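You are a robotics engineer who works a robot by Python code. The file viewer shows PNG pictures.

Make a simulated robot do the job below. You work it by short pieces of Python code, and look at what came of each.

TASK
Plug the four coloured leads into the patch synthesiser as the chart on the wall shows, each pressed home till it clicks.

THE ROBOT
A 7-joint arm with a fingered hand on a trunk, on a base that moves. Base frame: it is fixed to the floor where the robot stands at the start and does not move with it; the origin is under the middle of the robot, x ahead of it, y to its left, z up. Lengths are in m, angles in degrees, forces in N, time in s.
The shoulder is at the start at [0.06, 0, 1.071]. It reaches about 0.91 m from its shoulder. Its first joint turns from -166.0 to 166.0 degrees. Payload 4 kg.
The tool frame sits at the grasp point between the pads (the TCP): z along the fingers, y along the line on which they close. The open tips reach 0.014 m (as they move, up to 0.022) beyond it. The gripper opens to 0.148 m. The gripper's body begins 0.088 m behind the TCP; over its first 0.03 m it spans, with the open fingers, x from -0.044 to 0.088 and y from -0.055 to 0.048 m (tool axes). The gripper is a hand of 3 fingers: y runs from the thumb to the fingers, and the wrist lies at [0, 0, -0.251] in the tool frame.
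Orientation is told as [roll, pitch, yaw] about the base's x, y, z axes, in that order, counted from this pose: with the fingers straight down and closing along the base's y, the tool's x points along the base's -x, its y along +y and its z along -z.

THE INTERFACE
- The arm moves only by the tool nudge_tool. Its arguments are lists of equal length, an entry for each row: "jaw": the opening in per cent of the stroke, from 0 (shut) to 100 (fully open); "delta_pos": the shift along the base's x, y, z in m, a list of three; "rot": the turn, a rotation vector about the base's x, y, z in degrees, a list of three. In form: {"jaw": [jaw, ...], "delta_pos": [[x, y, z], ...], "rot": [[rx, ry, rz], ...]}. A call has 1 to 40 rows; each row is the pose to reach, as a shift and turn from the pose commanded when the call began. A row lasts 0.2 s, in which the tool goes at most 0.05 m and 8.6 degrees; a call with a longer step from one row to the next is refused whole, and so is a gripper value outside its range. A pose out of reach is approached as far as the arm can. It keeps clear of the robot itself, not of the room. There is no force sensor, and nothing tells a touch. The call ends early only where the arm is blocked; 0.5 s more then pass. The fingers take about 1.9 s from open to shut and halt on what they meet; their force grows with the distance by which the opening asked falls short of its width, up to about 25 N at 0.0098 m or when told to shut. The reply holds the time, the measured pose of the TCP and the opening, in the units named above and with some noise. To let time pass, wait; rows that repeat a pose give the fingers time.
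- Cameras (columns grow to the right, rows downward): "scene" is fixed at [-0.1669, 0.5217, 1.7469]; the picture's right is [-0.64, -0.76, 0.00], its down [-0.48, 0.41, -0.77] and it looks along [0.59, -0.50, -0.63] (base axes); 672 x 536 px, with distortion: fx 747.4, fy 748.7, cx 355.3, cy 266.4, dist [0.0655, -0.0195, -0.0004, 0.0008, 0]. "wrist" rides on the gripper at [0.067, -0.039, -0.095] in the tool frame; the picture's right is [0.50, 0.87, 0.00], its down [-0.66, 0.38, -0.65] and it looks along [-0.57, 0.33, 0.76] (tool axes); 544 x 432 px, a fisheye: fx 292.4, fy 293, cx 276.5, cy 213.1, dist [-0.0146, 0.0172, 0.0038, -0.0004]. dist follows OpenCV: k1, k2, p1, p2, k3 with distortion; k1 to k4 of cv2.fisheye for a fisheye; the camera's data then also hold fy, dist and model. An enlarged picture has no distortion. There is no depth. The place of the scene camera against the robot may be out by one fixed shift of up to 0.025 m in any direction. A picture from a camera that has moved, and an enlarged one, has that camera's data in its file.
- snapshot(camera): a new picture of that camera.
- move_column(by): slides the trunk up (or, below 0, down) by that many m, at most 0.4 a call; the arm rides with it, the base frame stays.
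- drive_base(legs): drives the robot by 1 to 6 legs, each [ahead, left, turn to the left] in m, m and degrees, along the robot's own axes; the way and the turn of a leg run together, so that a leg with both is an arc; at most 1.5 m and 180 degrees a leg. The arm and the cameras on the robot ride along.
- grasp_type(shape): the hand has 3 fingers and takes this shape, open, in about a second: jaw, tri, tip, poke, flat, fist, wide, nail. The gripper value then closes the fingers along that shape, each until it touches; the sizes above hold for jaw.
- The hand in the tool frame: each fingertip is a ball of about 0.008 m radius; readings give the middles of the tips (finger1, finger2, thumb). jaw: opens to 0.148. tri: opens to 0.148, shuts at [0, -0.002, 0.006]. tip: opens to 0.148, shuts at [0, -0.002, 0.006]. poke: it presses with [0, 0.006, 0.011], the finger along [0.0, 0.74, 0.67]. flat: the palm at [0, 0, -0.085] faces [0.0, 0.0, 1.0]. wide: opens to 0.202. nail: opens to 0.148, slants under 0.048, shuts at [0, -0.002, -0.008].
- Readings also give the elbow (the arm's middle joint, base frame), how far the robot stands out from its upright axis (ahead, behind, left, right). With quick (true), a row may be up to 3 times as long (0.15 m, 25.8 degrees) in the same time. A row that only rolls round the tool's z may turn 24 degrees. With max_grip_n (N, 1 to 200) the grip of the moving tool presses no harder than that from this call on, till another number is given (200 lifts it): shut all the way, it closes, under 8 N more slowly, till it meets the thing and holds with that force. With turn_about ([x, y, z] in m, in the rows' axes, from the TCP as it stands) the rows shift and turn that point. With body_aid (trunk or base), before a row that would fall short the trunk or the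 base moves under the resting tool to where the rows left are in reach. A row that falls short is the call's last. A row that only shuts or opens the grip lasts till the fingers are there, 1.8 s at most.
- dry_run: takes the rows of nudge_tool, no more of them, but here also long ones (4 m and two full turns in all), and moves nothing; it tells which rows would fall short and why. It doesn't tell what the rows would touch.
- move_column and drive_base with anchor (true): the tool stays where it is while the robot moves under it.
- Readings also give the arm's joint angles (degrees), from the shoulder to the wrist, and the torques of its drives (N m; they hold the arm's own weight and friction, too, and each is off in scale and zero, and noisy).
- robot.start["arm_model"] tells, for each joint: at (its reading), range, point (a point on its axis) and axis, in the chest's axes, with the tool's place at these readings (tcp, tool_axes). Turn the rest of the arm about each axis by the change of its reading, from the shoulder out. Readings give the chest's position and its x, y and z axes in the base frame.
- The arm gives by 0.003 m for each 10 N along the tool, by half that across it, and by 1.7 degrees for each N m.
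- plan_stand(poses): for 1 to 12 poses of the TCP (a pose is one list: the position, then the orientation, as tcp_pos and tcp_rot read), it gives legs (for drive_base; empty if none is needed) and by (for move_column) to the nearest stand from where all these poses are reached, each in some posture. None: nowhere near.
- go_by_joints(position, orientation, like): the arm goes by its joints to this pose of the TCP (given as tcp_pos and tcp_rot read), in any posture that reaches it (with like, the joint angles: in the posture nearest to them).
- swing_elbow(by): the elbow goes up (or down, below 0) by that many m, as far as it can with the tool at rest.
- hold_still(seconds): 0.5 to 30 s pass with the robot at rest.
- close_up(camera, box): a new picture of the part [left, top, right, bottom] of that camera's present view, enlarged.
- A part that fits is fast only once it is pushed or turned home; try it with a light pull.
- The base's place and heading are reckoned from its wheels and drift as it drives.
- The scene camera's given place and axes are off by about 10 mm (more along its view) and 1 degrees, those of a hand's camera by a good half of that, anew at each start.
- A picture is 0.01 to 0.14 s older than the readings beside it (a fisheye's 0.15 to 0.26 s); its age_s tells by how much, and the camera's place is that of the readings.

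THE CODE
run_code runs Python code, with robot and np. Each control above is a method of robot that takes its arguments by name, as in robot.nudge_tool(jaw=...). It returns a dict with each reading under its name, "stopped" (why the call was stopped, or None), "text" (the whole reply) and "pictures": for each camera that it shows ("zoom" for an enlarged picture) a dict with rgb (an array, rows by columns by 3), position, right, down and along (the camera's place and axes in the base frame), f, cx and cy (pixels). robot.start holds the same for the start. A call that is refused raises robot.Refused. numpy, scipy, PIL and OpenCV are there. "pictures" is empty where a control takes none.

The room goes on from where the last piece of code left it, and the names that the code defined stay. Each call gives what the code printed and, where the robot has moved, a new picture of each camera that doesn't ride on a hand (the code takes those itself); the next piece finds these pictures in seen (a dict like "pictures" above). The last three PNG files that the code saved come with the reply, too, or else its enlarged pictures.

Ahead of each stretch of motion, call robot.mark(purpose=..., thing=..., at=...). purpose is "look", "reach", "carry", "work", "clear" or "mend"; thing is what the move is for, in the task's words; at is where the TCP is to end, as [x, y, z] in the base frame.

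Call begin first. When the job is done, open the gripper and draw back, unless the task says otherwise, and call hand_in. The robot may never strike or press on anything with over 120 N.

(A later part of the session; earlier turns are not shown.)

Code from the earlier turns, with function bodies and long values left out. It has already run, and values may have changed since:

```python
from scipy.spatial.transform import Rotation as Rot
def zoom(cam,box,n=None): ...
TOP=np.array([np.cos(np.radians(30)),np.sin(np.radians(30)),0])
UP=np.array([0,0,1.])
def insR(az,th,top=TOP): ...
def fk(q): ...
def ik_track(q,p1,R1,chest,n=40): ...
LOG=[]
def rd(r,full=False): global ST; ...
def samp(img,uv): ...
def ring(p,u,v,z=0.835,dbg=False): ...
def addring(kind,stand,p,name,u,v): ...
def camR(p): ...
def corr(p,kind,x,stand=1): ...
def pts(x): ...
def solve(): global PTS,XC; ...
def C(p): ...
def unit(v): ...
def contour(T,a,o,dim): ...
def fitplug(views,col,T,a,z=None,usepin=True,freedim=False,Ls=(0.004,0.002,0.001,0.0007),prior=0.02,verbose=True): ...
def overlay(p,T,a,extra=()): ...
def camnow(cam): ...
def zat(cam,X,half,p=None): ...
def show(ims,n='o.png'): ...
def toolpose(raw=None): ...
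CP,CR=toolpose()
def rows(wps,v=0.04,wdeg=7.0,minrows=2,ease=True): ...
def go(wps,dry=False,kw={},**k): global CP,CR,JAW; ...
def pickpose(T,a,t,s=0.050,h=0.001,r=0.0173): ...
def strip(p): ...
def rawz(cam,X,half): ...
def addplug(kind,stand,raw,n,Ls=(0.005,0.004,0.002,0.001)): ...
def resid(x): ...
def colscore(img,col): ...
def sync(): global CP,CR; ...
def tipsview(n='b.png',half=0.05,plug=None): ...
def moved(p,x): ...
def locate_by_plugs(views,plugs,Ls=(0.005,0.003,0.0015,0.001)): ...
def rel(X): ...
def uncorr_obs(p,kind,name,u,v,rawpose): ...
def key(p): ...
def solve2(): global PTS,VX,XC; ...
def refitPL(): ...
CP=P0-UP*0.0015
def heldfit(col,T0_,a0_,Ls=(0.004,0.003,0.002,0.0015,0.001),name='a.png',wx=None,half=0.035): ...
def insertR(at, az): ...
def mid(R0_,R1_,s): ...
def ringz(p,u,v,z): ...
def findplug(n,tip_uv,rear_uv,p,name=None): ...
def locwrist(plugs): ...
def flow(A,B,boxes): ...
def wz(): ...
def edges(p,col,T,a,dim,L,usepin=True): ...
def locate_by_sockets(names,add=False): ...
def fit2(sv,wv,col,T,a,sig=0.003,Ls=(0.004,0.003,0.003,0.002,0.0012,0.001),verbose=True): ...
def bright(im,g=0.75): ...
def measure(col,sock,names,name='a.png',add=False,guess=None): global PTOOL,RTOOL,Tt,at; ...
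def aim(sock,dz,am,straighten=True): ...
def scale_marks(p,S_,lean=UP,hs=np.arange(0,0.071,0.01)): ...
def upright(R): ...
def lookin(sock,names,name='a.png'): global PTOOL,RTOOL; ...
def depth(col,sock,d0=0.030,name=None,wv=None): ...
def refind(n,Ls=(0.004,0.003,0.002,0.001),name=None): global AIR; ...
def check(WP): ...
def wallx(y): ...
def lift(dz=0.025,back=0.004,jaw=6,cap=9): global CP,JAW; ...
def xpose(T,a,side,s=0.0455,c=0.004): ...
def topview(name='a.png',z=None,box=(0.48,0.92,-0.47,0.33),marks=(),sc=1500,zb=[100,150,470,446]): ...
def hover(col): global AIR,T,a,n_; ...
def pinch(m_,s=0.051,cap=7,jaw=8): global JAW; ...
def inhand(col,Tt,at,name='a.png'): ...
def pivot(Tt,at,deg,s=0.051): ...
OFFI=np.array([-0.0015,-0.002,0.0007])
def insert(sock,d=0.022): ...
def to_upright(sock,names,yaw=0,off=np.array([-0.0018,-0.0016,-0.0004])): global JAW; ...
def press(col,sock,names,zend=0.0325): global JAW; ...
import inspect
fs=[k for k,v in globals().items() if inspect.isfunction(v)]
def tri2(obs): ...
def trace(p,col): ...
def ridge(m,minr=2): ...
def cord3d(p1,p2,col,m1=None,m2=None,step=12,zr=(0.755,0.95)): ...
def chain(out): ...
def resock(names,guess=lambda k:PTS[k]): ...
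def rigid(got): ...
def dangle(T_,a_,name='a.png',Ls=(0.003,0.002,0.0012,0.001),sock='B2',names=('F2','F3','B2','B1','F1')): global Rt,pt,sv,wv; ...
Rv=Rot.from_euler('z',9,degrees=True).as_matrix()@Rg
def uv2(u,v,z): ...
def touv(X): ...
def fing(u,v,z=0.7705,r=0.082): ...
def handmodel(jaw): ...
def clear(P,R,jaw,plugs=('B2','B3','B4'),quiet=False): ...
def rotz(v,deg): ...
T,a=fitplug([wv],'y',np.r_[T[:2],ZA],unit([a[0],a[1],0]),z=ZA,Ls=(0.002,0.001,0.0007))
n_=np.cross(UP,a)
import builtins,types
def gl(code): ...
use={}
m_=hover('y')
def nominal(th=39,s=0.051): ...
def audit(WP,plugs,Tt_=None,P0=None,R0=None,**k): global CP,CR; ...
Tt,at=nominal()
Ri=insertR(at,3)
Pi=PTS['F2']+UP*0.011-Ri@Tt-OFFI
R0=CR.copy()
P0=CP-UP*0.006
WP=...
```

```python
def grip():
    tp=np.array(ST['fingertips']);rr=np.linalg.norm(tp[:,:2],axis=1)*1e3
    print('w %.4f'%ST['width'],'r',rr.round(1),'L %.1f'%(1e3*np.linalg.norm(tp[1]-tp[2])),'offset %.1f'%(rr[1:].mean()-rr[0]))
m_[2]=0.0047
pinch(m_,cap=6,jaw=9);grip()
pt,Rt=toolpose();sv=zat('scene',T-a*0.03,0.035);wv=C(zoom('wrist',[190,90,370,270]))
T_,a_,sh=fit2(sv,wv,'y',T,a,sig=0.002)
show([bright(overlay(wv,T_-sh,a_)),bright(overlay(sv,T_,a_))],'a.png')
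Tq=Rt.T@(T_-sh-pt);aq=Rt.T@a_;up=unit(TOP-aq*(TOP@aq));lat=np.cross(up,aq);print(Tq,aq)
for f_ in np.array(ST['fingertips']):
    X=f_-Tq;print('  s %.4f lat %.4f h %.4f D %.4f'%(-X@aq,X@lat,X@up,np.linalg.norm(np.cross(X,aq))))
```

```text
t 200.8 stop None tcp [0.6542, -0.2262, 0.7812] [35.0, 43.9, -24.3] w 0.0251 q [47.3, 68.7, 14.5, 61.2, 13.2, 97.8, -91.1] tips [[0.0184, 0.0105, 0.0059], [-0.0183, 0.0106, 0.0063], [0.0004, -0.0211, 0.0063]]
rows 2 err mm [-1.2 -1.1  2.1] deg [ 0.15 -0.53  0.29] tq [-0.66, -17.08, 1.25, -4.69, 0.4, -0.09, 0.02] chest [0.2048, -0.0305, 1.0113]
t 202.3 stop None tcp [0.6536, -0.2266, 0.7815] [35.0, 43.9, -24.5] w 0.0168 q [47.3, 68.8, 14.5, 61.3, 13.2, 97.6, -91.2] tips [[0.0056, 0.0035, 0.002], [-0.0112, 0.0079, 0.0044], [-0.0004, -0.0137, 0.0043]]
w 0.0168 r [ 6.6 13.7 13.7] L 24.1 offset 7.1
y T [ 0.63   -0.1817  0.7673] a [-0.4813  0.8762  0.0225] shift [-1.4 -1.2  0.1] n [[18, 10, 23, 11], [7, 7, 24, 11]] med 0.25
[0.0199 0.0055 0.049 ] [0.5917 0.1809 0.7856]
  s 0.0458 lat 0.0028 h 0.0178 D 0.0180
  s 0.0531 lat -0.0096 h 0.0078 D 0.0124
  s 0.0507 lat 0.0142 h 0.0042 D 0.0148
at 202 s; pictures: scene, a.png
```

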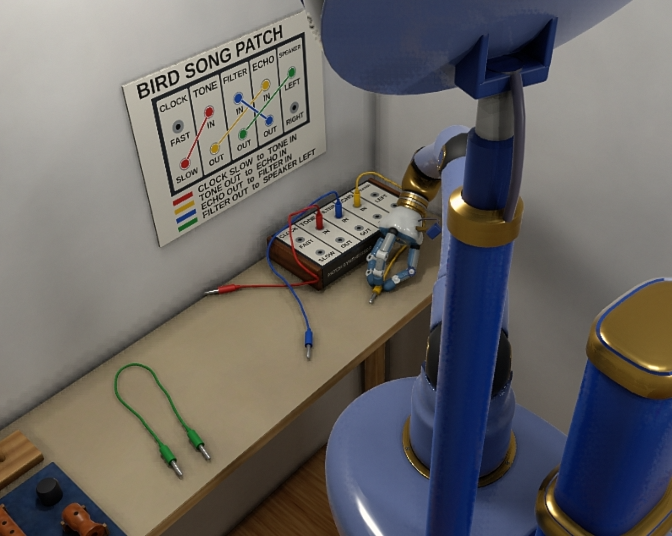

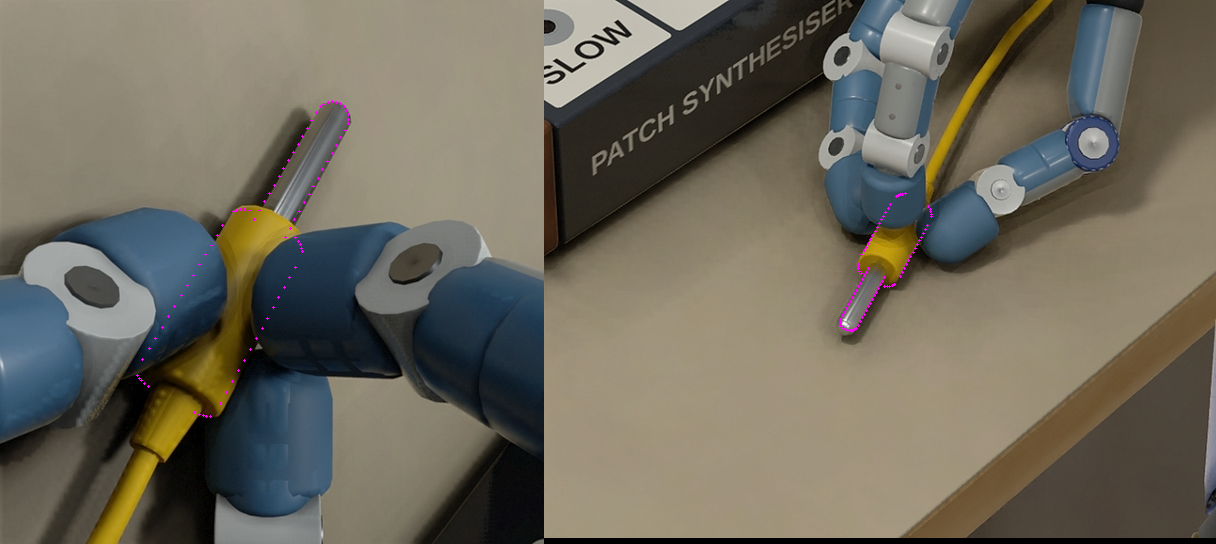

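```python
print(ST['joint torques'],CP,pt)
x,raw=locate_by_sockets(['F1','F2','F3','F4','B1'])
ptc,Rtc=toolpose(moved(raw,x));print(ptc,ptc-CP,[ (ptc+Rtc@np.array(f_)).round(4) for f_ in ST['fingertips']])
clear(ptc,Rtc,9)
show([bright(raw['rgb']),bright(zat('scene',CP+np.array([0.03,-0.06,0.05]),0.1)['rgb'])],'a.png')
for p,R,r in LOG:
    if 50<r['time_s']<57 or 79<r['time_s']<82 or 107<r['time_s']<112 or 130<r['time_s']<135 or r['time_s']>199: print(r['time_s'],p.round(4),r['tcp_pos'],r['joint torques'])
```

```text
[0.28, -18.71, 1.42, -4.62, 0.47, 0.79, 0.05] [ 0.6549 -0.2261  0.779 ] [ 0.6544 -0.2268  0.78  ]
sockets [('F2', 0.99)] shift [-0.8  1.7  0. ] [0.04 0.02 0.16] res mm 0.01
[ 0.6533 -0.2249  0.7801] [-0.0016  0.0013  0.0011] [array([ 0.6515, -0.2196,  0.7842]), array([ 0.6649, -0.2202,  0.773 ]), array([ 0.6428, -0.2297,  0.7716])]
{'synth': (11, 'f22'), 'wall': (157, 'body250'), 'table': (3, 'th1'), 'B2': (112, 'f22'), 'B3': (100, 'body110'), 'B4': (94, 'body180')}
52.6 [ 0.6502 -0.1674  0.7829] [0.6495, -0.1678, 0.784] [0.13, -17.21, 1.55, -3.57, 0.5, 0.73, 0.04]
53.5 [ 0.6493 -0.1669  0.7805] [0.6498, -0.1677, 0.7796] [-0.49, -14.61, 1.23, -4.37, 0.28, -0.76, -0.03]
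56.0 [ 0.6506 -0.1675  0.7975] [0.6497, -0.1668, 0.7975] [0.23, -16.23, 1.64, -4.15, 0.52, 0.88, 0.1]
80.6 [ 0.6137 -0.0118  0.7849] [0.6129, -0.0115, 0.7834] [0.79, -17.32, 1.92, -3.55, 0.06, 0.73, 0.0]
81.5 [ 0.6159 -0.0124  0.7801] [0.6145, -0.0115, 0.7803] [-0.58, -14.66, 2.33, -2.59, 0.52, -0.65, -0.01]
107.1 [ 0.6114 -0.1157  0.8143] [0.6113, -0.1148, 0.8146] [0.68, -16.36, 1.21, -4.18, -0.13, 0.85, 0.04]
108.0 [ 0.6163 -0.1182  0.7847] [0.6151, -0.1177, 0.7852] [0.21, -17.55, 1.54, -3.56, -0.18, 0.82, 0.08]
108.8 [ 0.6159 -0.1182  0.7798] [0.6146, -0.1191, 0.7803] [-1.17, -14.28, 2.43, -3.19, 0.81, -0.87, -0.04]
111.2 [ 0.6192 -0.1168  0.8038] [0.6176, -0.1166, 0.8035] [0.11, -16.88, 1.45, -3.93, -0.09, 0.96, 0.1]
131.1 [0.7133 0.1215 0.7859] [0.7131, 0.1217, 0.7848] [0.33, -12.54, 5.65, -1.26, 0.29, 0.71, 0.03]
131.9 [0.7114 0.122  0.7798] [0.7117, 0.1231, 0.7795] [0.44, -11.86, 3.15, -1.9, 0.03, -0.39, -0.06]
134.6 [0.7123 0.1184 0.8032] [0.711, 0.1187, 0.8038] [-0.09, -12.31, 5.13, -1.94, 0.16, 0.88, 0.08]
200.2 [ 0.652  -0.227   0.7858] [0.6521, -0.227, 0.7854] [-0.07, -18.23, 1.68, -4.34, 0.46, 0.7, 0.04]
200.8 [ 0.6537 -0.2272  0.7811] [0.6542, -0.2262, 0.7812] [-0.66, -17.08, 1.25, -4.69, 0.4, -0.09, 0.02]
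at 202 s; pictures: a.png
```

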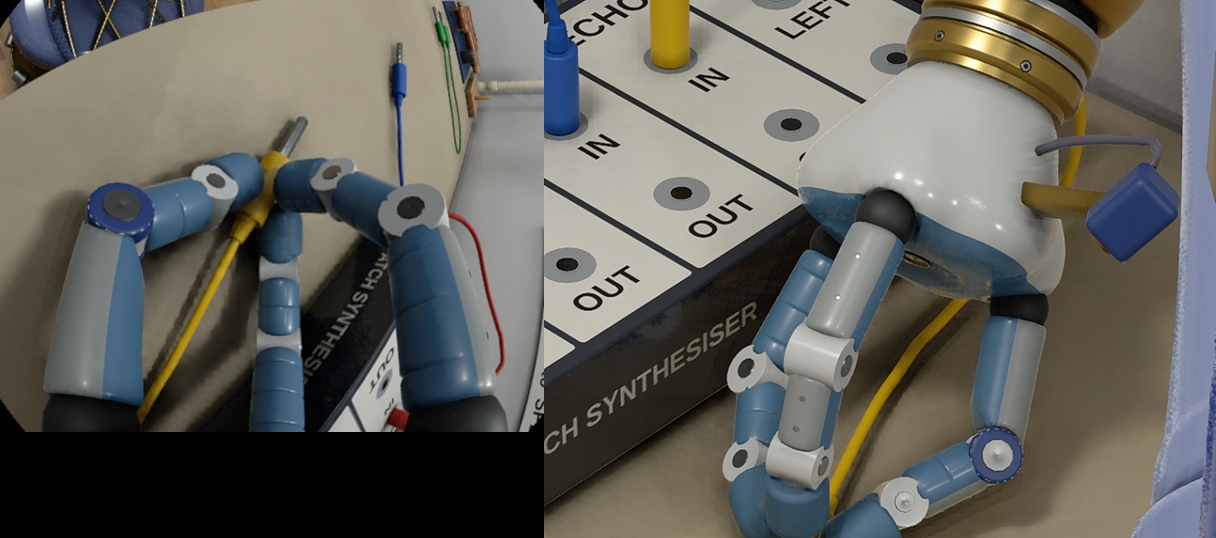

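```python
def gripfit(col):
    global Tq,aq
    pt,Rt=toolpose();sv=zat('scene',T-a*0.03,0.035);wv=C(zoom('wrist',[190,90,370,270]))
    T_,a_,sh=fit2(sv,wv,col,T,a,sig=0.002)
    show([bright(overlay(wv,T_-sh,a_)),bright(overlay(sv,T_,a_))],'a.png')
    Tq=Rt.T@(T_-sh-pt);aq=Rt.T@a_;up=unit(TOP-aq*(TOP@aq));lat=np.cross(up,aq);print(Tq,aq,ST['joint torques'])
    for f_ in np.array(ST['fingertips']):
        X=f_-Tq;print('  s %.4f lat %.4f h %.4f D %.4f'%(-X@aq,X@lat,X@up,np.linalg.norm(np.cross(X,aq))))
robot.mark(purpose='mend',thing='yellow lead plug (pinch sat too high)',at=[float(k) for k in CP-UP*0.0035])
go([(CP-UP*0.0005,CR,15),(CP-UP*0.0035-n_*0.0008,CR,15)],v=0.002,minrows=3)
grip()
r=rd(robot.nudge_tool(jaw=[9,9,9],delta_pos=[[0,0,0]]*3,rot=[[0,0,0]]*3,max_grip_n=6));JAW=9
grip();gripfit('y')
```

```text
t 203.8 stop None tcp [0.6532, -0.2267, 0.7788] [35.0, 44.1, -24.4] w 0.0218 q [47.3, 69.2, 14.5, 61.0, 13.2, 97.7, -91.2] tips [[0.0084, 0.0048, 0.002], [-0.0134, 0.0091, 0.0048], [-0.0004, -0.0159, 0.0044]]
rows 3 err mm [-1.4 -2.4  1.8] deg [ 0.17 -0.49  0.33] tq [-0.08, -16.71, 0.88, -4.76, 0.14, -0.38, 0.03] chest [0.2048, -0.0304, 1.0112]
w 0.0218 r [ 9.7 16.2 15.9] L 28.2 offset 6.4
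t 204.9 stop None tcp [0.6535, -0.2271, 0.7783] [34.9, 44.0, -24.5] w 0.017 q [47.2, 69.2, 14.5, 60.9, 13.1, 97.6, -91.2] tips [[0.0067, 0.0043, 0.0016], [-0.011, 0.009, 0.0054], [0.0007, -0.0141, 0.0043]]
w 0.0170 r [ 8.  14.2 14.1] L 25.9 offset 6.2
y T [ 0.6299 -0.1824  0.7673] a [-0.4937  0.868   0.0527] shift [-1.2 -0.7 -0.1] n [[17, 10, 22, 11], [7, 8, 24, 11]] med 0.18
[0.0227 0.007  0.0474] [0.6168 0.1817 0.7659] [-0.7, -16.62, 1.62, -4.54, 0.46, 0.03, 0.04]
  s 0.0455 lat 0.0033 h 0.0169 D 0.0172
  s 0.0526 lat -0.0101 h 0.0060 D 0.0118
  s 0.0504 lat 0.0155 h 0.0025 D 0.0157
at 205 s; pictures: scene, a.png
```

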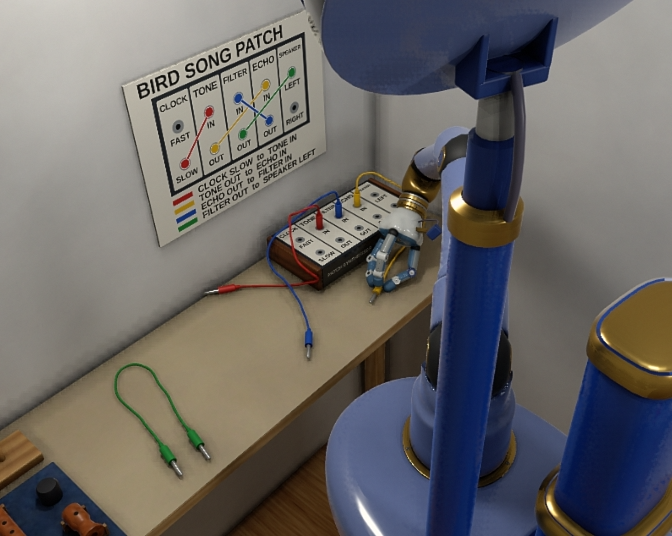

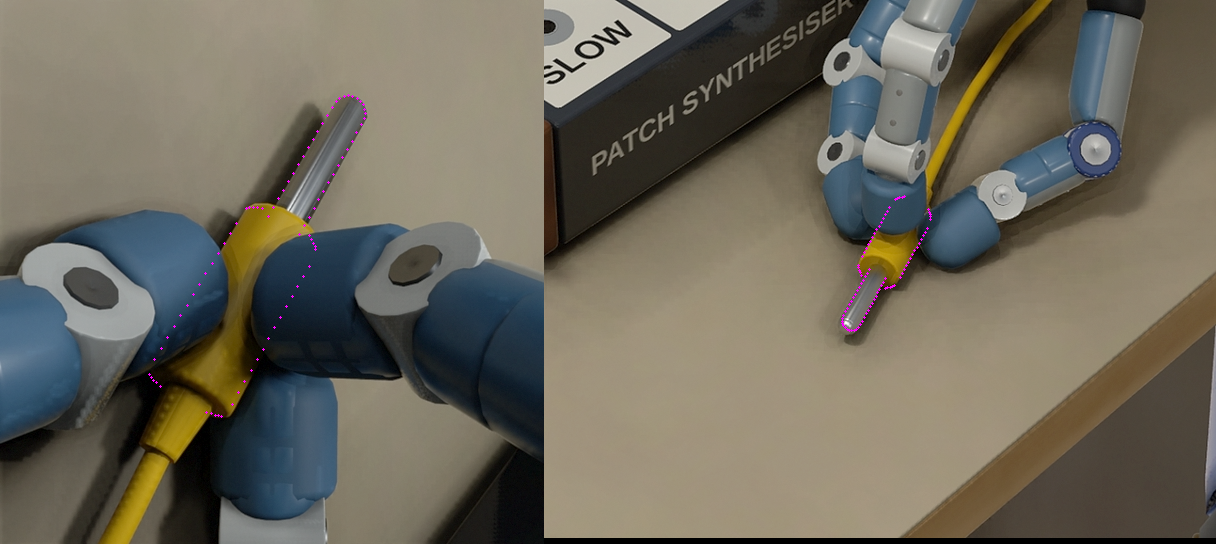

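```python
Pz=CP.copy();a=unit([-0.485,0.874,0]);n_=np.cross(UP,a)
R1=Rot.from_euler('z',4,degrees=True).as_matrix()@CR
Qt=np.array([-0.0081,-0.0042,0.006]);P1=Pz+CR@Qt-R1@Qt+n_*0.0005
clear(P1,R1,20)
go([(Pz+UP*0.003,CR,22),(P1+UP*0.007,R1,22)],v=0.004,minrows=3);grip()
m_=hover('y');print(m_)
```

```text
{'synth': (5, 'f22'), 'wall': (142, 'body250'), 'table': (-4, 'th1'), 'B2': (105, 'f22'), 'B3': (92, 'body110'), 'B4': (82, 'body180')}
t 206.0 stop None tcp [0.6536, -0.2273, 0.7828] [35.0, 43.9, -20.7] w 0.0305 q [46.0, 69.6, 14.6, 58.7, 11.3, 100.2, -92.4] tips [[0.0161, 0.0081, 0.0034], [-0.0175, 0.0117, 0.0051], [-0.0003, -0.0214, 0.0046]]
rows 3 err mm [-1.1 -1.1  0.7] deg [ 0.07 -0.61 -0.03] tq [-0.25, -18.23, 1.78, -5.02, 0.43, 0.87, 0.09] chest [0.2051, -0.0306, 1.0112]
w 0.0305 r [18.  21.1 21.4] L 37.3 offset 3.2
y T [ 0.6286 -0.1805  0.7675] a [-0.501   0.8654  0.0029] shift [-1.3  1.3 -1.1] n [[24, 15, 22, 11], [11, 10, 24, 11]] med 0.23
[[-0.0339  0.0002  0.0283]
 [-0.0545 -0.0166  0.0028]
 [-0.0509  0.0201  0.0024]]
[-0.0527  0.0018  0.0026]
at 206 s; pictures: scene, a.png
```

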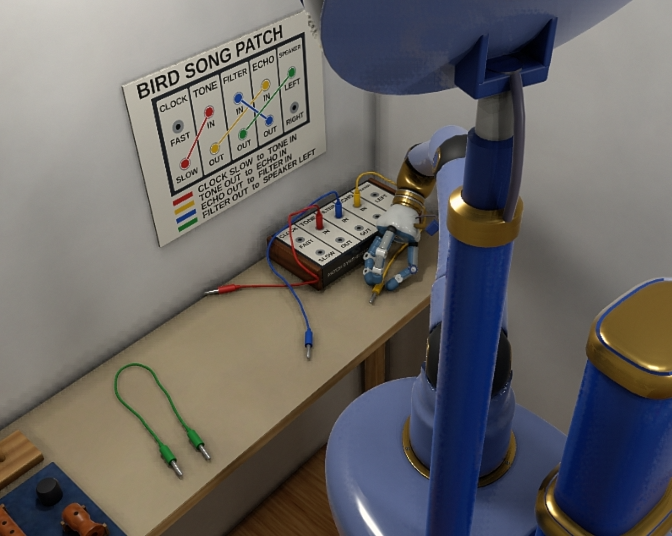

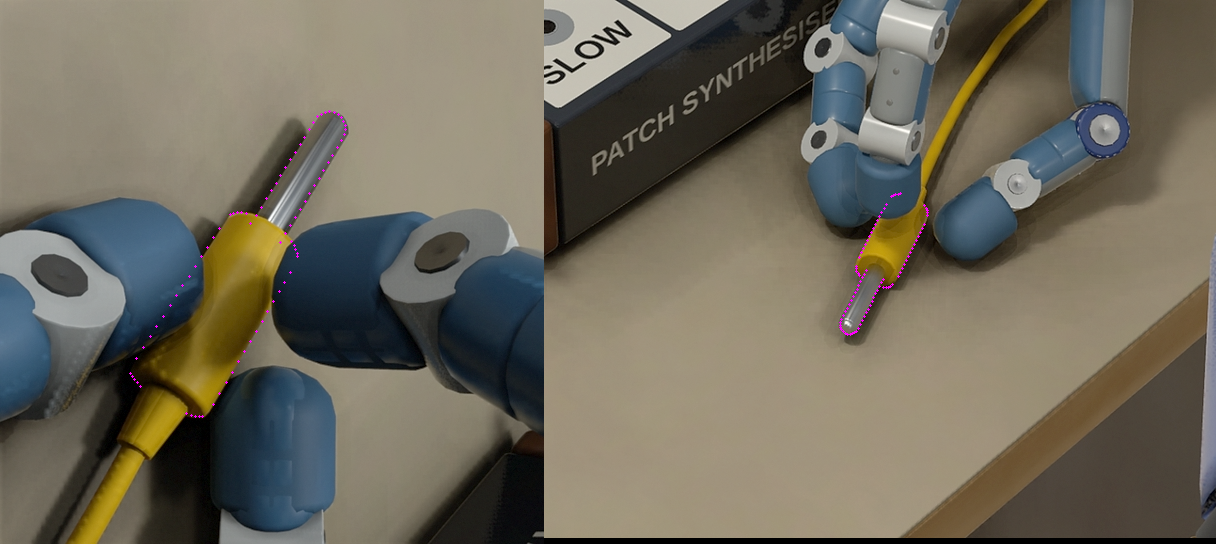

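```python
def pinch2(m_,s=0.050,cap=4.5,jaw=9,deep=0.0022,follow=0.0015):
    global JAW,CP
    go([(CP-UP*(m_[2]+deep)-n_*m_[1]-a*(m_[0]+s),CR,18)],v=0.003,minrows=3);grip()
    r=rd(robot.nudge_tool(jaw=[12,jaw,jaw],delta_pos=[[0,0,-follow*0.6],[0,0,-follow],[0,0,-follow]],rot=[[0,0,0]]*3,max_grip_n=cap));JAW=jaw;CP=CP-UP*follow;grip()
pinch2(m_);gripfit('y')
```

```text
t 207.1 stop None tcp [0.6539, -0.2247, 0.7795] [34.9, 44.0, -20.7] w 0.0256 q [45.8, 69.6, 14.6, 59.3, 11.4, 99.6, -92.3] tips [[0.0184, 0.0103, 0.0064], [-0.0168, 0.0102, 0.0058], [0.0, -0.0193, 0.0057]]
rows 3 err mm [-0.7 -1.   3.2] deg [ 0.07 -0.56  0.04] tq [-0.29, -16.83, 1.33, -4.06, 0.25, -0.03, 0.04] chest [0.2049, -0.0305, 1.0112]
w 0.0256 r [21.1 19.7 19.3] L 33.9 offset -1.6
t 208.4 stop None tcp [0.6538, -0.2234, 0.7774] [34.9, 44.2, -20.8] w 0.0189 q [45.7, 70.0, 14.6, 59.1, 11.3, 99.5, -92.3] tips [[0.01, 0.0045, 0.0048], [-0.0112, 0.0084, 0.0046], [0.0, -0.0152, 0.0051]]
w 0.0189 r [11.  14.  15.2] L 26.1 offset 3.6
y T [ 0.6283 -0.1807  0.7677] a [-0.5075  0.8615  0.0187] shift [-1.7 -0.4 -0.7] n [[15, 12, 22, 11], [8, 9, 23, 11]] med 0.25
[0.0205 0.0068 0.0452] [0.5732 0.211  0.7918] [-0.35, -16.93, 1.5, -4.59, 0.42, 0.15, 0.0]
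  s 0.0385 lat 0.0020 h 0.0162 D 0.0163
  s 0.0500 lat -0.0118 h 0.0043 D 0.0125
  s 0.0482 lat 0.0140 h 0.0003 D 0.0140
at 208 s; pictures: scene, a.png
```

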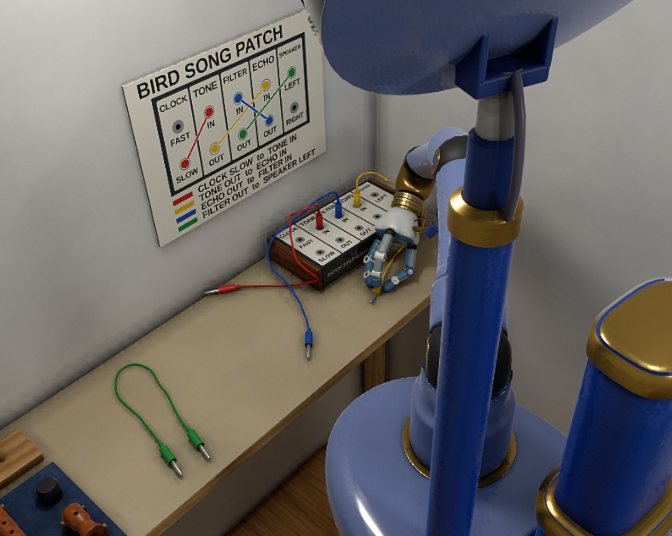

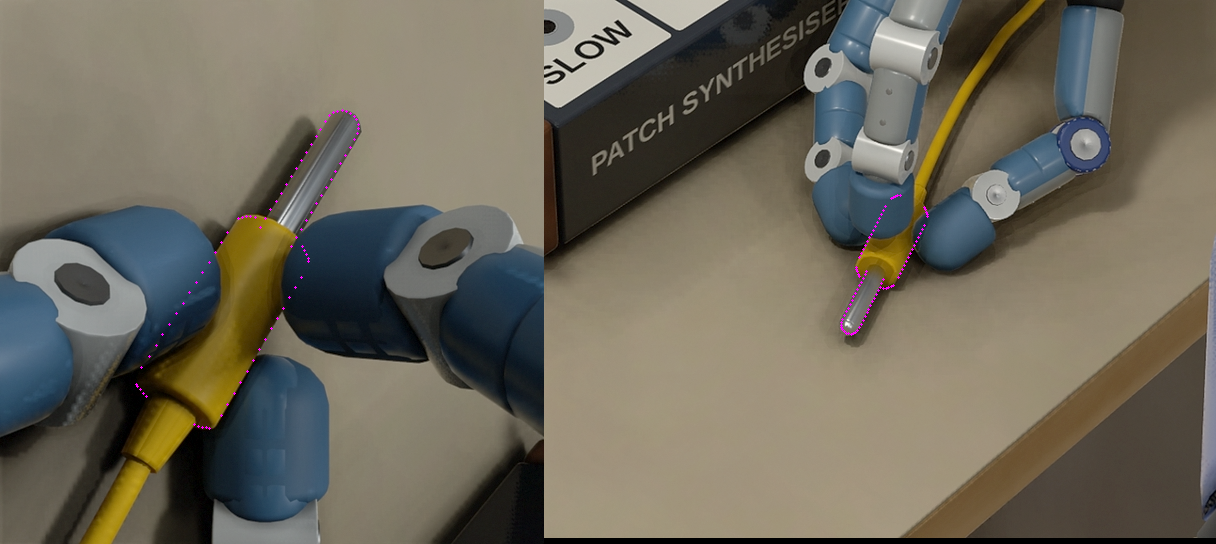

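```python
Tt,at=nominal(39,0.049);Tt=Tt+np.cross(unit(TOP),[0,0,1])*0.001
Ri=insertR(at,3);Pi=PTS['F2']+UP*0.011-Ri@Tt-OFFI;R0=CR.copy();P0=CP.copy()
robot.mark(purpose='carry',thing='yellow lead plug to TONE OUT',at=[float(k) for k in Pi])
WP=[(P0+np.array([-0.004,-0.004,0.026]),mid(R0,Ri,0.04),9,0.012),(np.array([0.672,-0.245,0.860]),mid(R0,Ri,0.45),9),(Pi+np.array([-0.018,-0.004,0.012]),mid(R0,Ri,0.92),9),(Pi,Ri,9,0.012)]
go(WP,v=0.03,wdeg=7.8);grip();AIR=True
Tm,am=measure('y','F2',['F1','F2','F3','B1','F4'])
```

```text
t 212.3 stop None tcp [0.7556, -0.2199, 0.8734] [-22.0, -32.6, 40.2] w 0.0133 q [69.2, 30.8, 46.5, 119.9, 3.0, 5.2, -160.2] tips [[0.0113, 0.0066, 0.0059], [-0.0123, 0.0073, 0.0058], [0.0001, -0.0136, 0.0056]]
rows 17 err mm [-0.4 -1.4  0. ] deg [-0.18  0.3   0.6 ] tq [0.27, -11.22, 2.98, -4.42, 0.1, -0.57, 0.04] chest [0.2051, -0.0305, 1.011]
w 0.0133 r [13.1 14.3 13.6] L 24.3 offset 0.9
sockets [('F2', 1.0), ('F3', 1.0)] shift [-0.2  0.3  0.5] [-0.06 -0.02  0.12] res mm 0.03
y T [ 0.7667 -0.2199  0.8246] a [-0.0725 -0.0602 -0.9955] shift [0. 0. 0.] n [[0, 0, 5, 7], [0, 0, 4, 6]] med 0.34
tip-socket mm [-0.21  1.23  8.39] lean deg [-4.2 -3.4] tool [0.0207 0.0116 0.0455] [0.6165 0.2965 0.7294] theta 43.2 true-cmd [-0.8 -1.   0.5]
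at 212 s; pictures: scene, a.png
```

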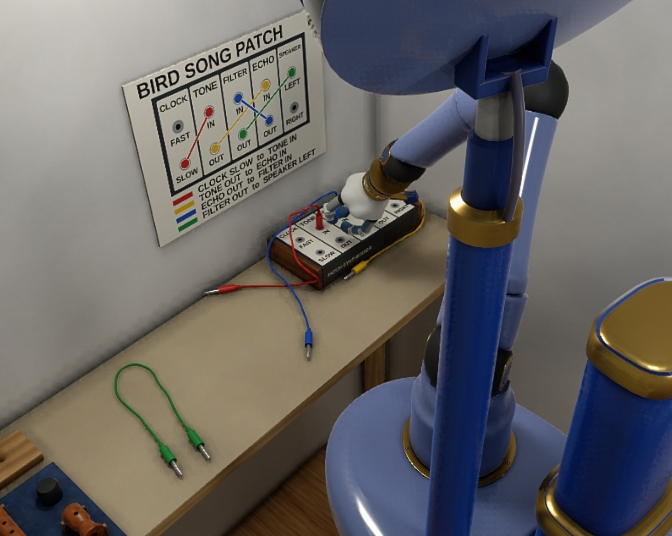

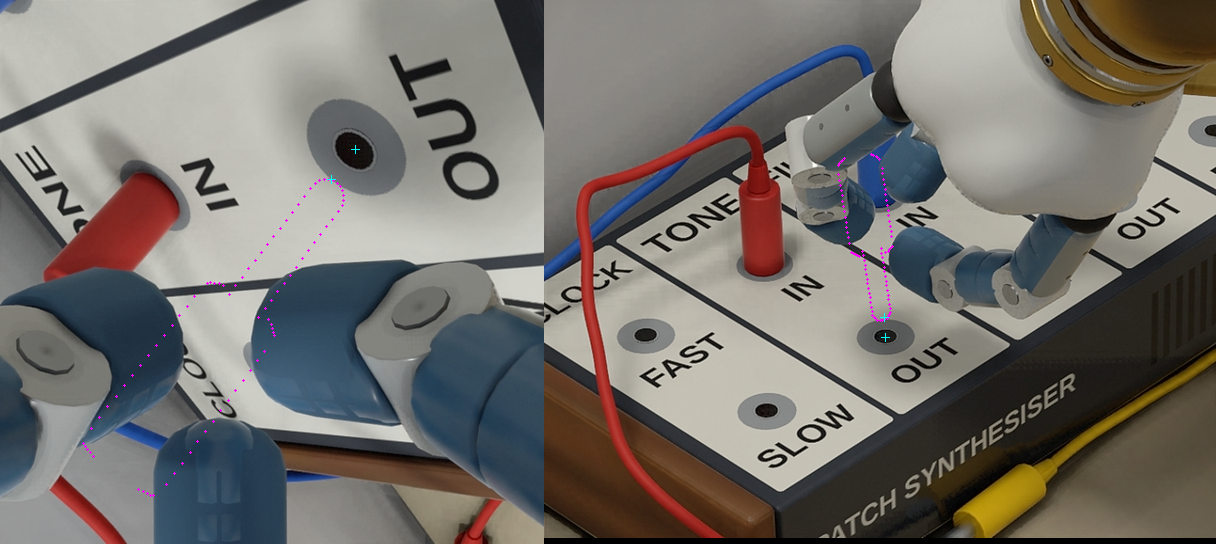

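```python
AIR=False
x,raw=locate_by_sockets(['F1','F2','F3','F4','F5'])
sv=zat('scene',np.array([0.75,-0.36,0.80]),0.10)
show([bright(raw['rgb']),bright(sv['rgb'])],'a.png')
topview('b.png',box=(0.52,0.92,-0.60,0.10),sc=1800,zb=[180,140,460,380])
```

```text
sockets [('F2', 1.0), ('F3', 1.0)] shift [-0.2  0.3  0.5] [-0.06 -0.02  0.12] res mm 0.03
at 212 s; pictures: a.png, b.png
```

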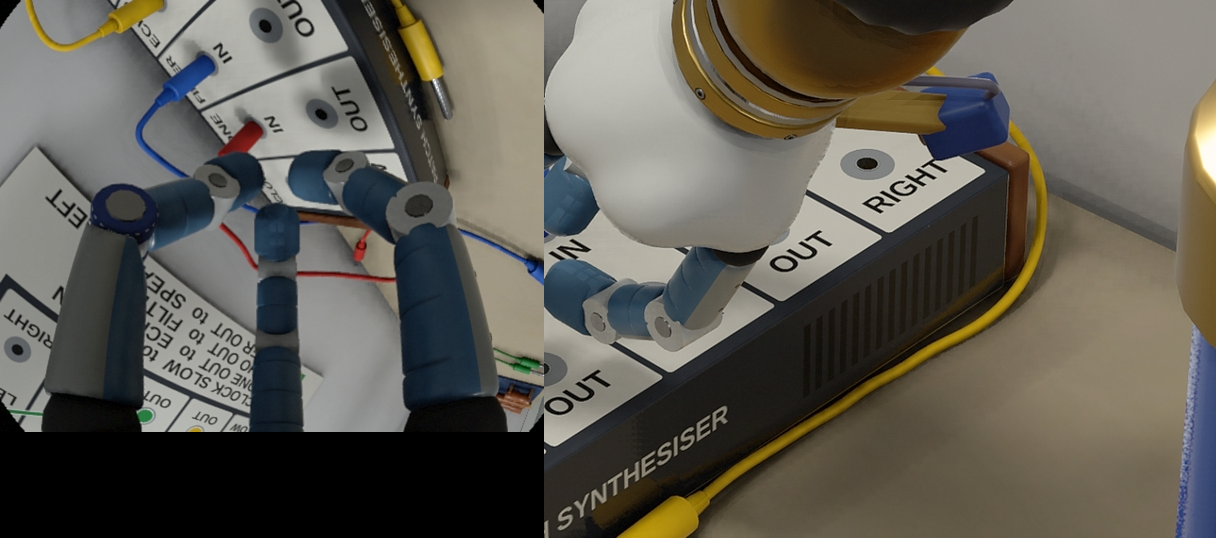

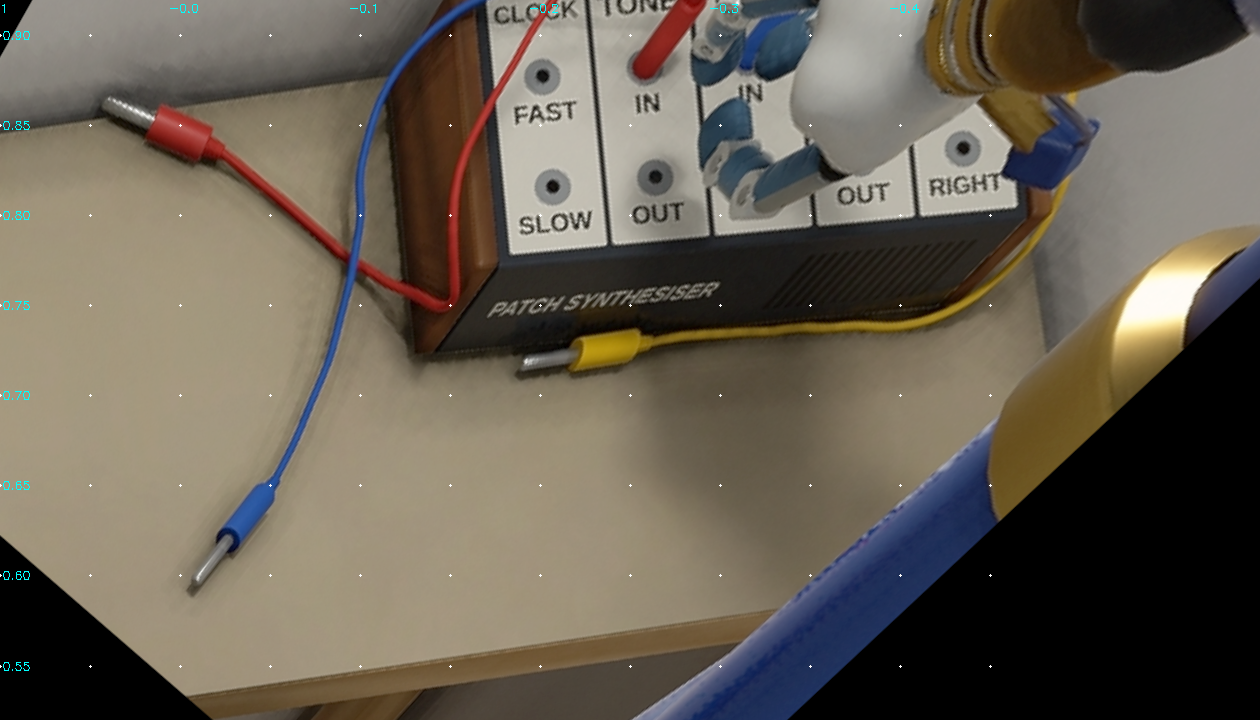

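```python
Rn=Rot.from_euler('z',7,degrees=True).as_matrix()@Rv
Pn=np.array([0.680,-0.062,0.875])
WP=[(np.array([0.725,-0.185,0.905]),mid(CR,Rn,0.4),20),(Pn,Rn,30)]
audit(WP,('B2','B3','B4'),v=0.035);go(WP,v=0.035,dry=True)
robot.mark(purpose='reach',thing='blue lead',at=[0.70,-0.07,0.78])
go(WP,v=0.035)
r=rd(robot.grasp_type(shape='nail'));JAW=100;print(r['text'])
raw=robot.snapshot(camera='wrist')['pictures']['wrist']
sv=zat('scene',Pn,0.09)
show([bright(raw['rgb']),bright(sv['rgb'])],'a.png')
```

```text
7 rows {'synth': (43, 'f10', 0), 'wall': (124, 'f20', 0), 'table': (103, 'f11', 0), 'B2': (55, 'th0', 0), 'B3': (69, 'th0', 0), 'B4': (104, 'th0', 0)}
7 every row is in reach
fingertips at the last pose, as now bent (base frame): [[0.666, -0.065, 0.871], [0.684, -0.049, 0.87], [0.688, -0.073, 0.87]]
t 214.3 stop None tcp [0.6786, -0.062, 0.8758] [0.3, 0.2, 40.4] w 0.0456 q [37.2, 24.6, 39.8, 111.8, -20.0, 50.7, -117.6] tips [[0.026, 0.015, 0.0058], [-0.0265, 0.0145, 0.0066], [-0.0003, -0.0303, 0.0066]]
rows 7 err mm [-1.6 -2.5  0.4] deg [-0.07  0.12  0.33] tq [0.56, -10.53, 2.08, -5.44, 0.05, 0.06, 0.0] chest [0.2051, -0.0304, 1.0114]
t 215.2 stop None tcp [0.6787, -0.062, 0.8758] [0.4, 0.1, 40.4] w 0.1381 q [37.3, 24.7, 39.8, 111.8, -19.9, 50.7, -117.7] tips [[0.0705, 0.0407, 0.0061], [-0.0689, 0.0403, 0.0062], [0.0001, -0.0813, 0.0063]]
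time_s: 215.2
tcp_pos: [0.6787, -0.062, 0.8758]
tcp_rot: [0.4, 0.1, 40.4]
width: 0.1381
shape: nail
fingertips: [[0.0705, 0.0407, 0.0061], [-0.0689, 0.0403, 0.0062], [0.0001, -0.0813, 0.0063]]
joint angles: [37.3, 24.7, 39.8, 111.8, -19.9, 50.7, -117.7]
joint torques: [0.28, -10.93, 1.84, -5.24, -0.02, 0.03, 0.01]
elbow: [0.4105, -0.1124, 1.3046]
trunk travel left (down, up): [-0.446, 0.144]
robot x, y, heading: [0.2065, -0.0309, -0.1]
stands out: [0.538, 0.34, 0.322, 0.29]
chest position: [0.2051, -0.0304, 1.0114]
chest axes: [[1.0, -0.001, -0.0001], [0.001, 1.0, 0.0], [0.0001, 0.0, 1.0]]
at 215 s; pictures: scene, a.png
```

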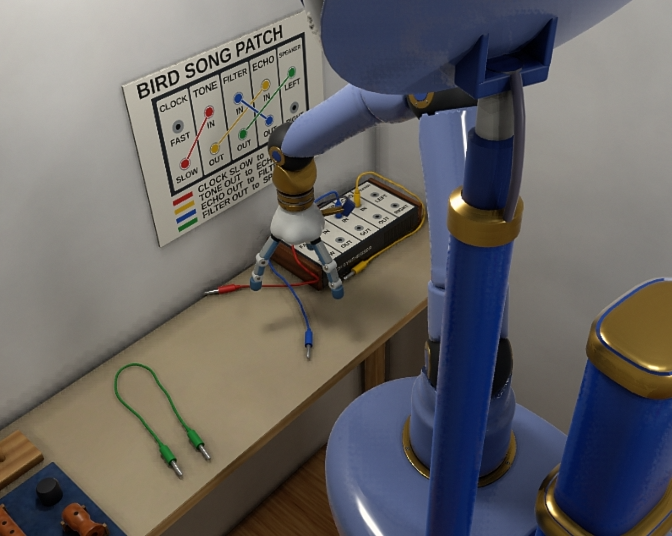

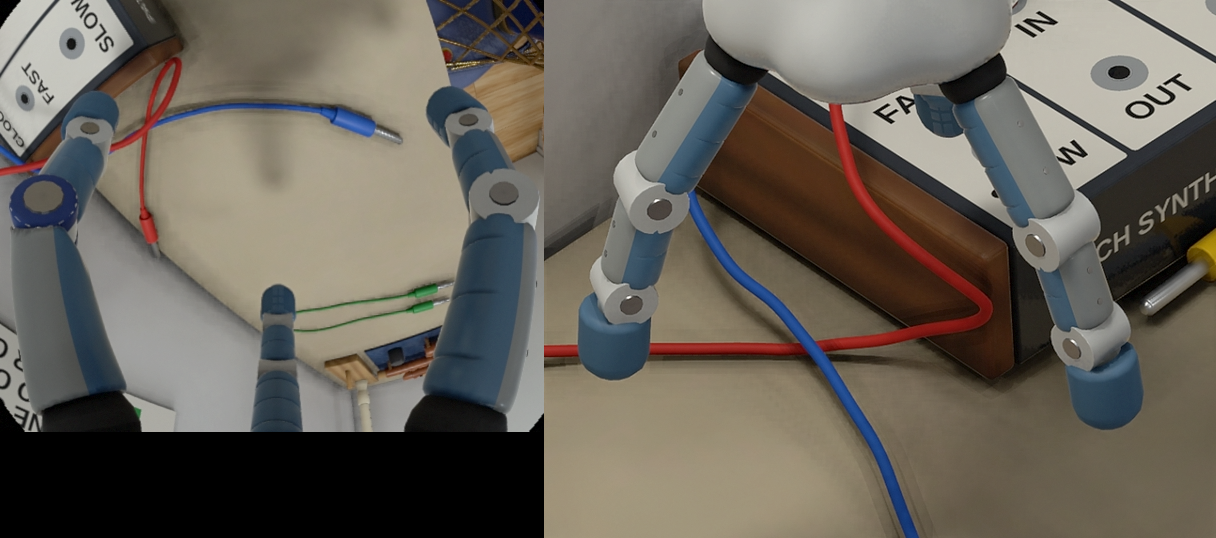

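```python
x,raw=locate_by_sockets(['F1','B1']);pt,Rt=toolpose(moved(raw,x));print(pt-CP)
wv=moved(C(zoom('wrist',[90,30,410,270])),x);sv=zat('scene',np.array([0.71,-0.06,0.775]),0.10)
def cordz(p1,p2,col,zr,step=20):
    out=cord3d(p1,p2,col,step=step,zr=zr);P=[min(o[1],key=lambda k:k[2]) for o in out if o[1]];P=np.array(P);return P[np.argsort(P[:,0])]
print(cordz(wv,sv,'b',(0.760,0.80)));print(cordz(wv,sv,'r',(0.760,0.83)))
show([bright(wv['rgb']),bright(sv['rgb'])],'a.png')
```

```text
sockets [('F1', 1.0), ('B1', 1.0)] shift [-0.6  1.1 -0.4] [0.09 0.04 0.03] res mm 0.01
[-0.0021 -0.0014  0.0001]
[[ 0.6245 -0.0317  0.7697]
 [ 0.6332 -0.0347  0.7607]
 [ 0.6428 -0.0449  0.767 ]
 [ 0.652  -0.0515  0.766 ]
 [ 0.6647 -0.0579  0.7673]
 [ 0.6754 -0.0628  0.768 ]
 [ 0.6851 -0.0672  0.7672]
 [ 0.6974 -0.072   0.7692]
 [ 0.7071 -0.0758  0.7698]
 [ 0.717  -0.0795  0.7696]
 [ 0.7273 -0.082   0.7705]
 [ 0.7389 -0.0845  0.7718]
 [ 0.7502 -0.0868  0.7739]
 [ 0.7616 -0.0884  0.7753]]
[[ 0.7151 -0.1249  0.802 ]
 [ 0.7196 -0.118   0.7964]
 [ 0.7268 -0.1119  0.7935]
 [ 0.7304 -0.1222  0.786 ]
 [ 0.7372 -0.105   0.7873]
 [ 0.7414 -0.1173  0.78  ]
 [ 0.7502 -0.098   0.7802]
 [ 0.7529 -0.1102  0.7727]
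 [ 0.7633 -0.1024  0.7686]
 [ 0.7879 -0.0847  0.7605]
 [ 0.7908 -0.0744  0.7644]
 [ 0.799  -0.0637  0.7652]
 [ 0.8266 -0.0258  0.7675]]
at 215 s; pictures: a.png
```

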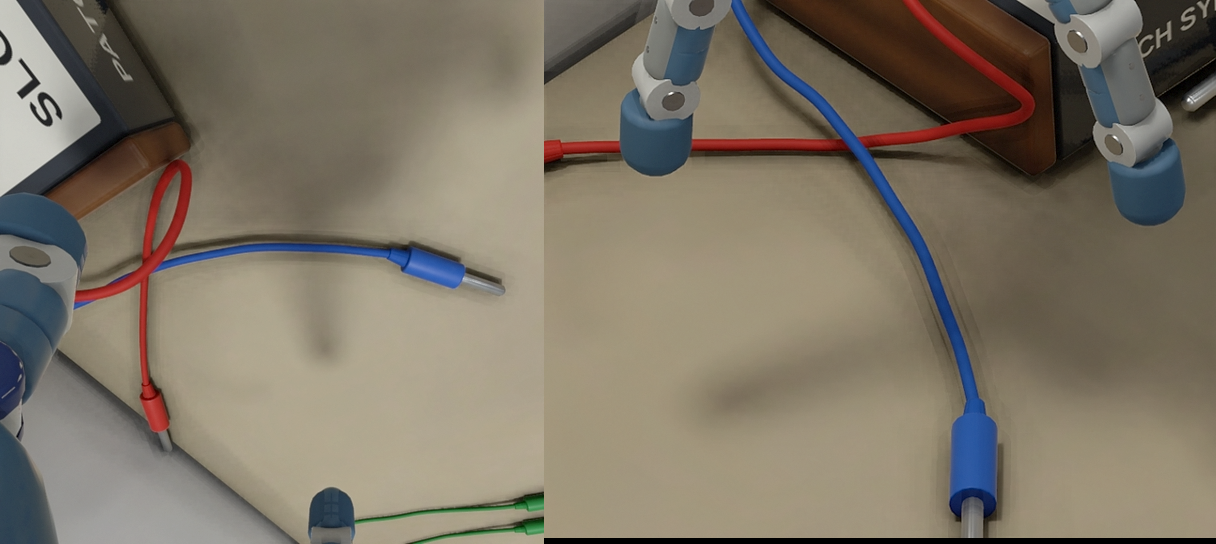

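```python
Qc=np.array([0.698,-0.0722,0.769]);cdir=unit([0.93,-0.365,0]);e_=np.cross(UP,cdir)
OFFK=pt-CP
Pg=np.array([Qc[0],Qc[1],0.785])-e_*0.0035-OFFK
go([(np.array([0.686,-0.066,0.85]),CR,50),(Pg+UP*0.025,CR,16),(Pg,CR,14,0.012)],v=0.02)
x,raw=locate_by_sockets(['F1','B1']);pt,Rt=toolpose(moved(raw,x));print(pt-CP,[(pt+Rt@np.array(f_)).round(4) for f_ in ST['fingertips']])
wv=moved(C(zoom('wrist',[170,110,390,330])),x);sv=zat('scene',Qc+UP*0.03,0.03)
show([bright(wv['rgb']),bright(sv['rgb'])],'a.png')
```

```text
t 218.6 stop None tcp [0.6958, -0.0743, 0.7854] [0.2, 0.0, 40.6] w 0.0252 q [31.4, 37.0, 32.1, 110.8, -29.2, 40.6, -112.2] tips [[0.0156, 0.0095, -0.0083], [-0.0155, 0.0089, -0.0084], [-0.0001, -0.0235, -0.0073]]
rows 11 err mm [-1.2 -1.   0.7] deg [0.04 0.26 0.29] tq [0.33, -13.23, 2.33, -3.64, 0.13, 0.03, 0.04] chest [0.2051, -0.0304, 1.0114]
Traceback (most recent call last):
  File "code143", line 5, in <module>
    x,raw=locate_by_sockets(['F1','B1']);pt,Rt=toolpose(moved(raw,x));print(pt-CP,[(pt+Rt@np.array(f_)).round(4) for f_ in ST['fingertips']])
          ~~~~~~~~~~~~~~~~~^^^^^^^^^^^^^
  File "code49", line 20, in locate_by_sockets
    f=least_squares(rs,np.zeros(6),x_scale=1e-3)
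  File "code49", line 19, in rs
    return np.r_[np.concatenate([np.cross(PTS[n]-o,R@d)/0.00012 for n,d,_ in obs]),x[:3]/0.0015,x[3:]/np.radians(0.25)]
                 ~~~~~~~~~~~~~~^^^^^^^^^^^^^^^^^^^^^^^^^^^^^^^^^^^^^^^^^^^^^^^^^^^
ValueError: need at least one array to concatenate
at 219 s; pictures: scene
```

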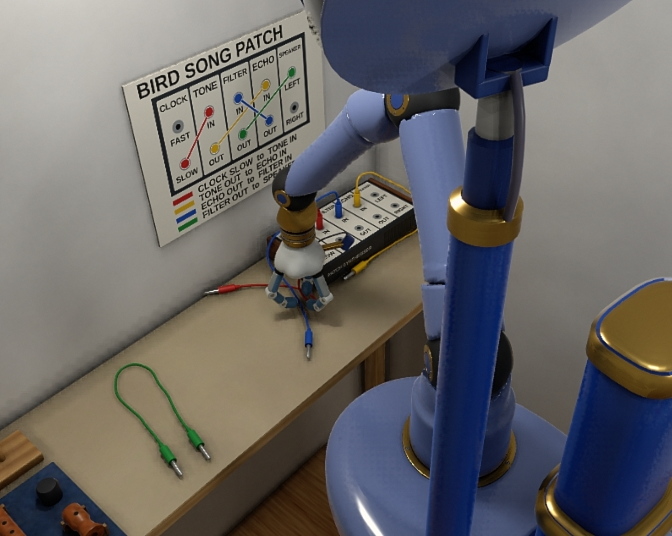

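```python
pt,Rt=toolpose();print(pt,pt-CP,[(pt+Rt@np.array(f_)).round(4) for f_ in ST['fingertips']])
wv=C(zoom('wrist',[150,100,410,360]));sv=zat('scene',Qc+UP*0.04,0.03)
show([bright(wv['rgb']),bright(sv['rgb'])],'a.png')
```

```text
[ 0.6977 -0.0751  0.7856] [-0.0012 -0.001   0.0007] [array([ 0.6797, -0.078 ,  0.794 ]), array([ 0.7037, -0.0583,  0.794 ]), array([ 0.713 , -0.0929,  0.7929])]
at 219 s; pictures: a.png
```

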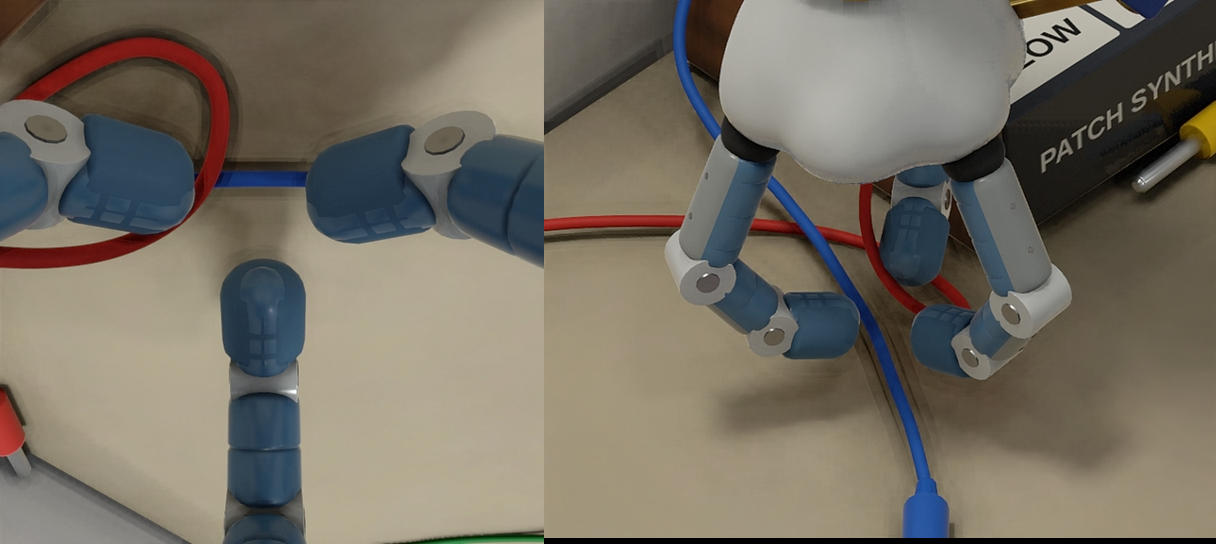

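```python
wv=C(zoom('wrist',[90,60,410,300]));sv=zat('scene',np.array([0.72,-0.09,0.79]),0.07)
for o in cord3d(wv,sv,'r',step=25,zr=(0.76,0.87)): print(o)
show([bright(wv['rgb']),bright(sv['rgb'])],'a.png')
```

```text
((239, 193), [array([ 0.7113, -0.1111,  0.7636])])
((213, 200), [array([ 0.7196, -0.112 ,  0.7634])])
((263, 201), [])
((190, 210), [])
((285, 215), [])
((168, 223), [])
((295, 238), [array([ 0.6971, -0.1   ,  0.7812])])
((295, 263), [])
((287, 287), [array([ 0.7055, -0.0868,  0.7816])])
((204, 349), [array([ 0.7273, -0.088 ,  0.8013]), array([ 0.7329, -0.0825,  0.7934])])
((154, 354), [array([ 0.7568, -0.0793,  0.7835])])
((179, 355), [array([ 0.7312, -0.0915,  0.8055])])
((123, 357), [])
((100, 367), [])
((101, 392), [array([ 0.8103, -0.0555,  0.7641])])
((103, 417), [array([ 0.8197, -0.0425,  0.7655])])
((108, 442), [])
((116, 466), [])
((130, 487), [])
at 219 s; pictures: a.png
```

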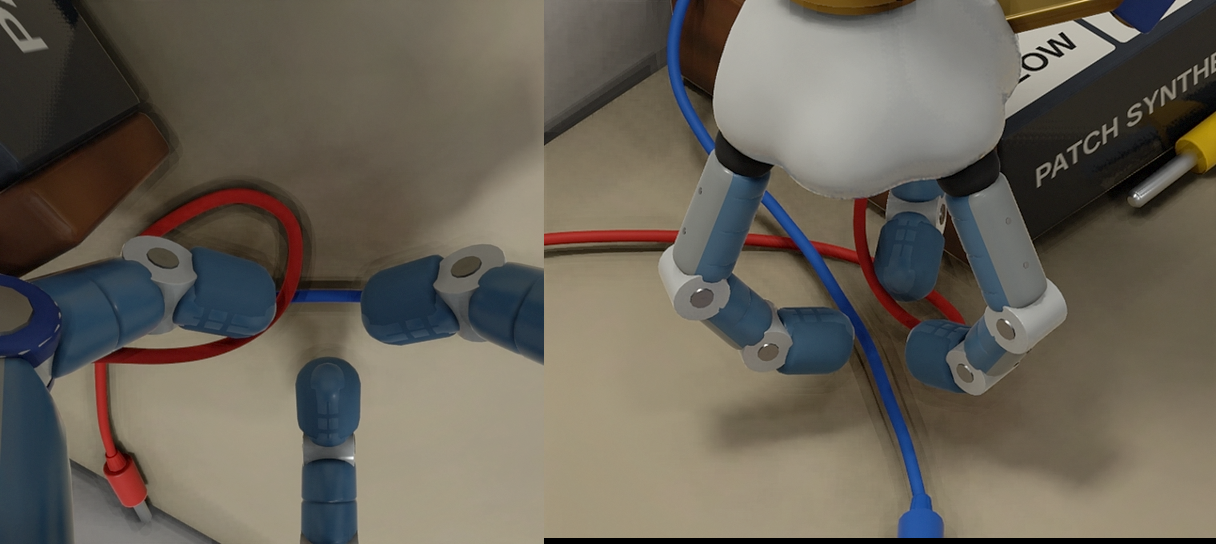

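```python
Qc=np.array([0.683,-0.0662,0.768]);cdir=unit([0.915,-0.403,0]);e_=np.cross(UP,cdir)
th=CR@np.array([0,-1,0]);ang=np.arctan2(np.cross(th,-e_)[2],th@-e_);print(np.degrees(ang))
Rn2=Rot.from_rotvec(UP*ang).as_matrix()@CR
OFFK=np.array([-0.0018,-0.0012,0.0003])
Pg=np.array([Qc[0],Qc[1],0.7645])+e_*0.006-OFFK
WP=[(CP+np.array([-0.010,0.006,0.016]),mid(CR,Rn2,0.15),14,0.012),(Pg+UP*0.028,Rn2,14),(Pg+UP*0.002,Rn2,14,0.01)]
go(WP,dry=True);go(WP)
pt,Rt=toolpose();print(pt,pt-CP,[(pt+Rt@np.array(f_)).round(4) for f_ in ST['fingertips']])
wv=C(zoom('wrist',[150,100,410,360]));sv=zat('scene',Qc+UP*0.02,0.03)
show([bright(wv['rgb']),bright(sv['rgb'])],'a.png')
```

```text
-63.932095073475224
13 every row is in reach
fingertips at the last pose, as now bent (base frame): [[0.676, -0.045, 0.775], [0.705, -0.058, 0.775], [0.677, -0.081, 0.775]]
t 221.7 stop None tcp [0.6868, -0.0605, 0.7671] [0.1, -0.1, -23.0] w 0.0204 q [17.4, 34.7, 16.2, 114.0, -16.5, 33.3, -57.0] tips [[0.0157, 0.0092, -0.0086], [-0.0155, 0.0089, -0.0084], [-0.0004, -0.0181, -0.008]]
rows 13 err mm [-0.8 -0.7  1.5] deg [ 0.17 -0.06  0.67] tq [0.29, -13.56, 0.85, -3.96, -0.01, -0.01, 0.04] chest [0.2051, -0.0304, 1.0115]
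[ 0.6864 -0.0603  0.7677] [-0.0008 -0.0007  0.0015] [array([ 0.6756, -0.0457,  0.7763]), array([ 0.7042, -0.0582,  0.7761]), array([ 0.6797, -0.0771,  0.7756])]
at 222 s; pictures: scene, a.png
```

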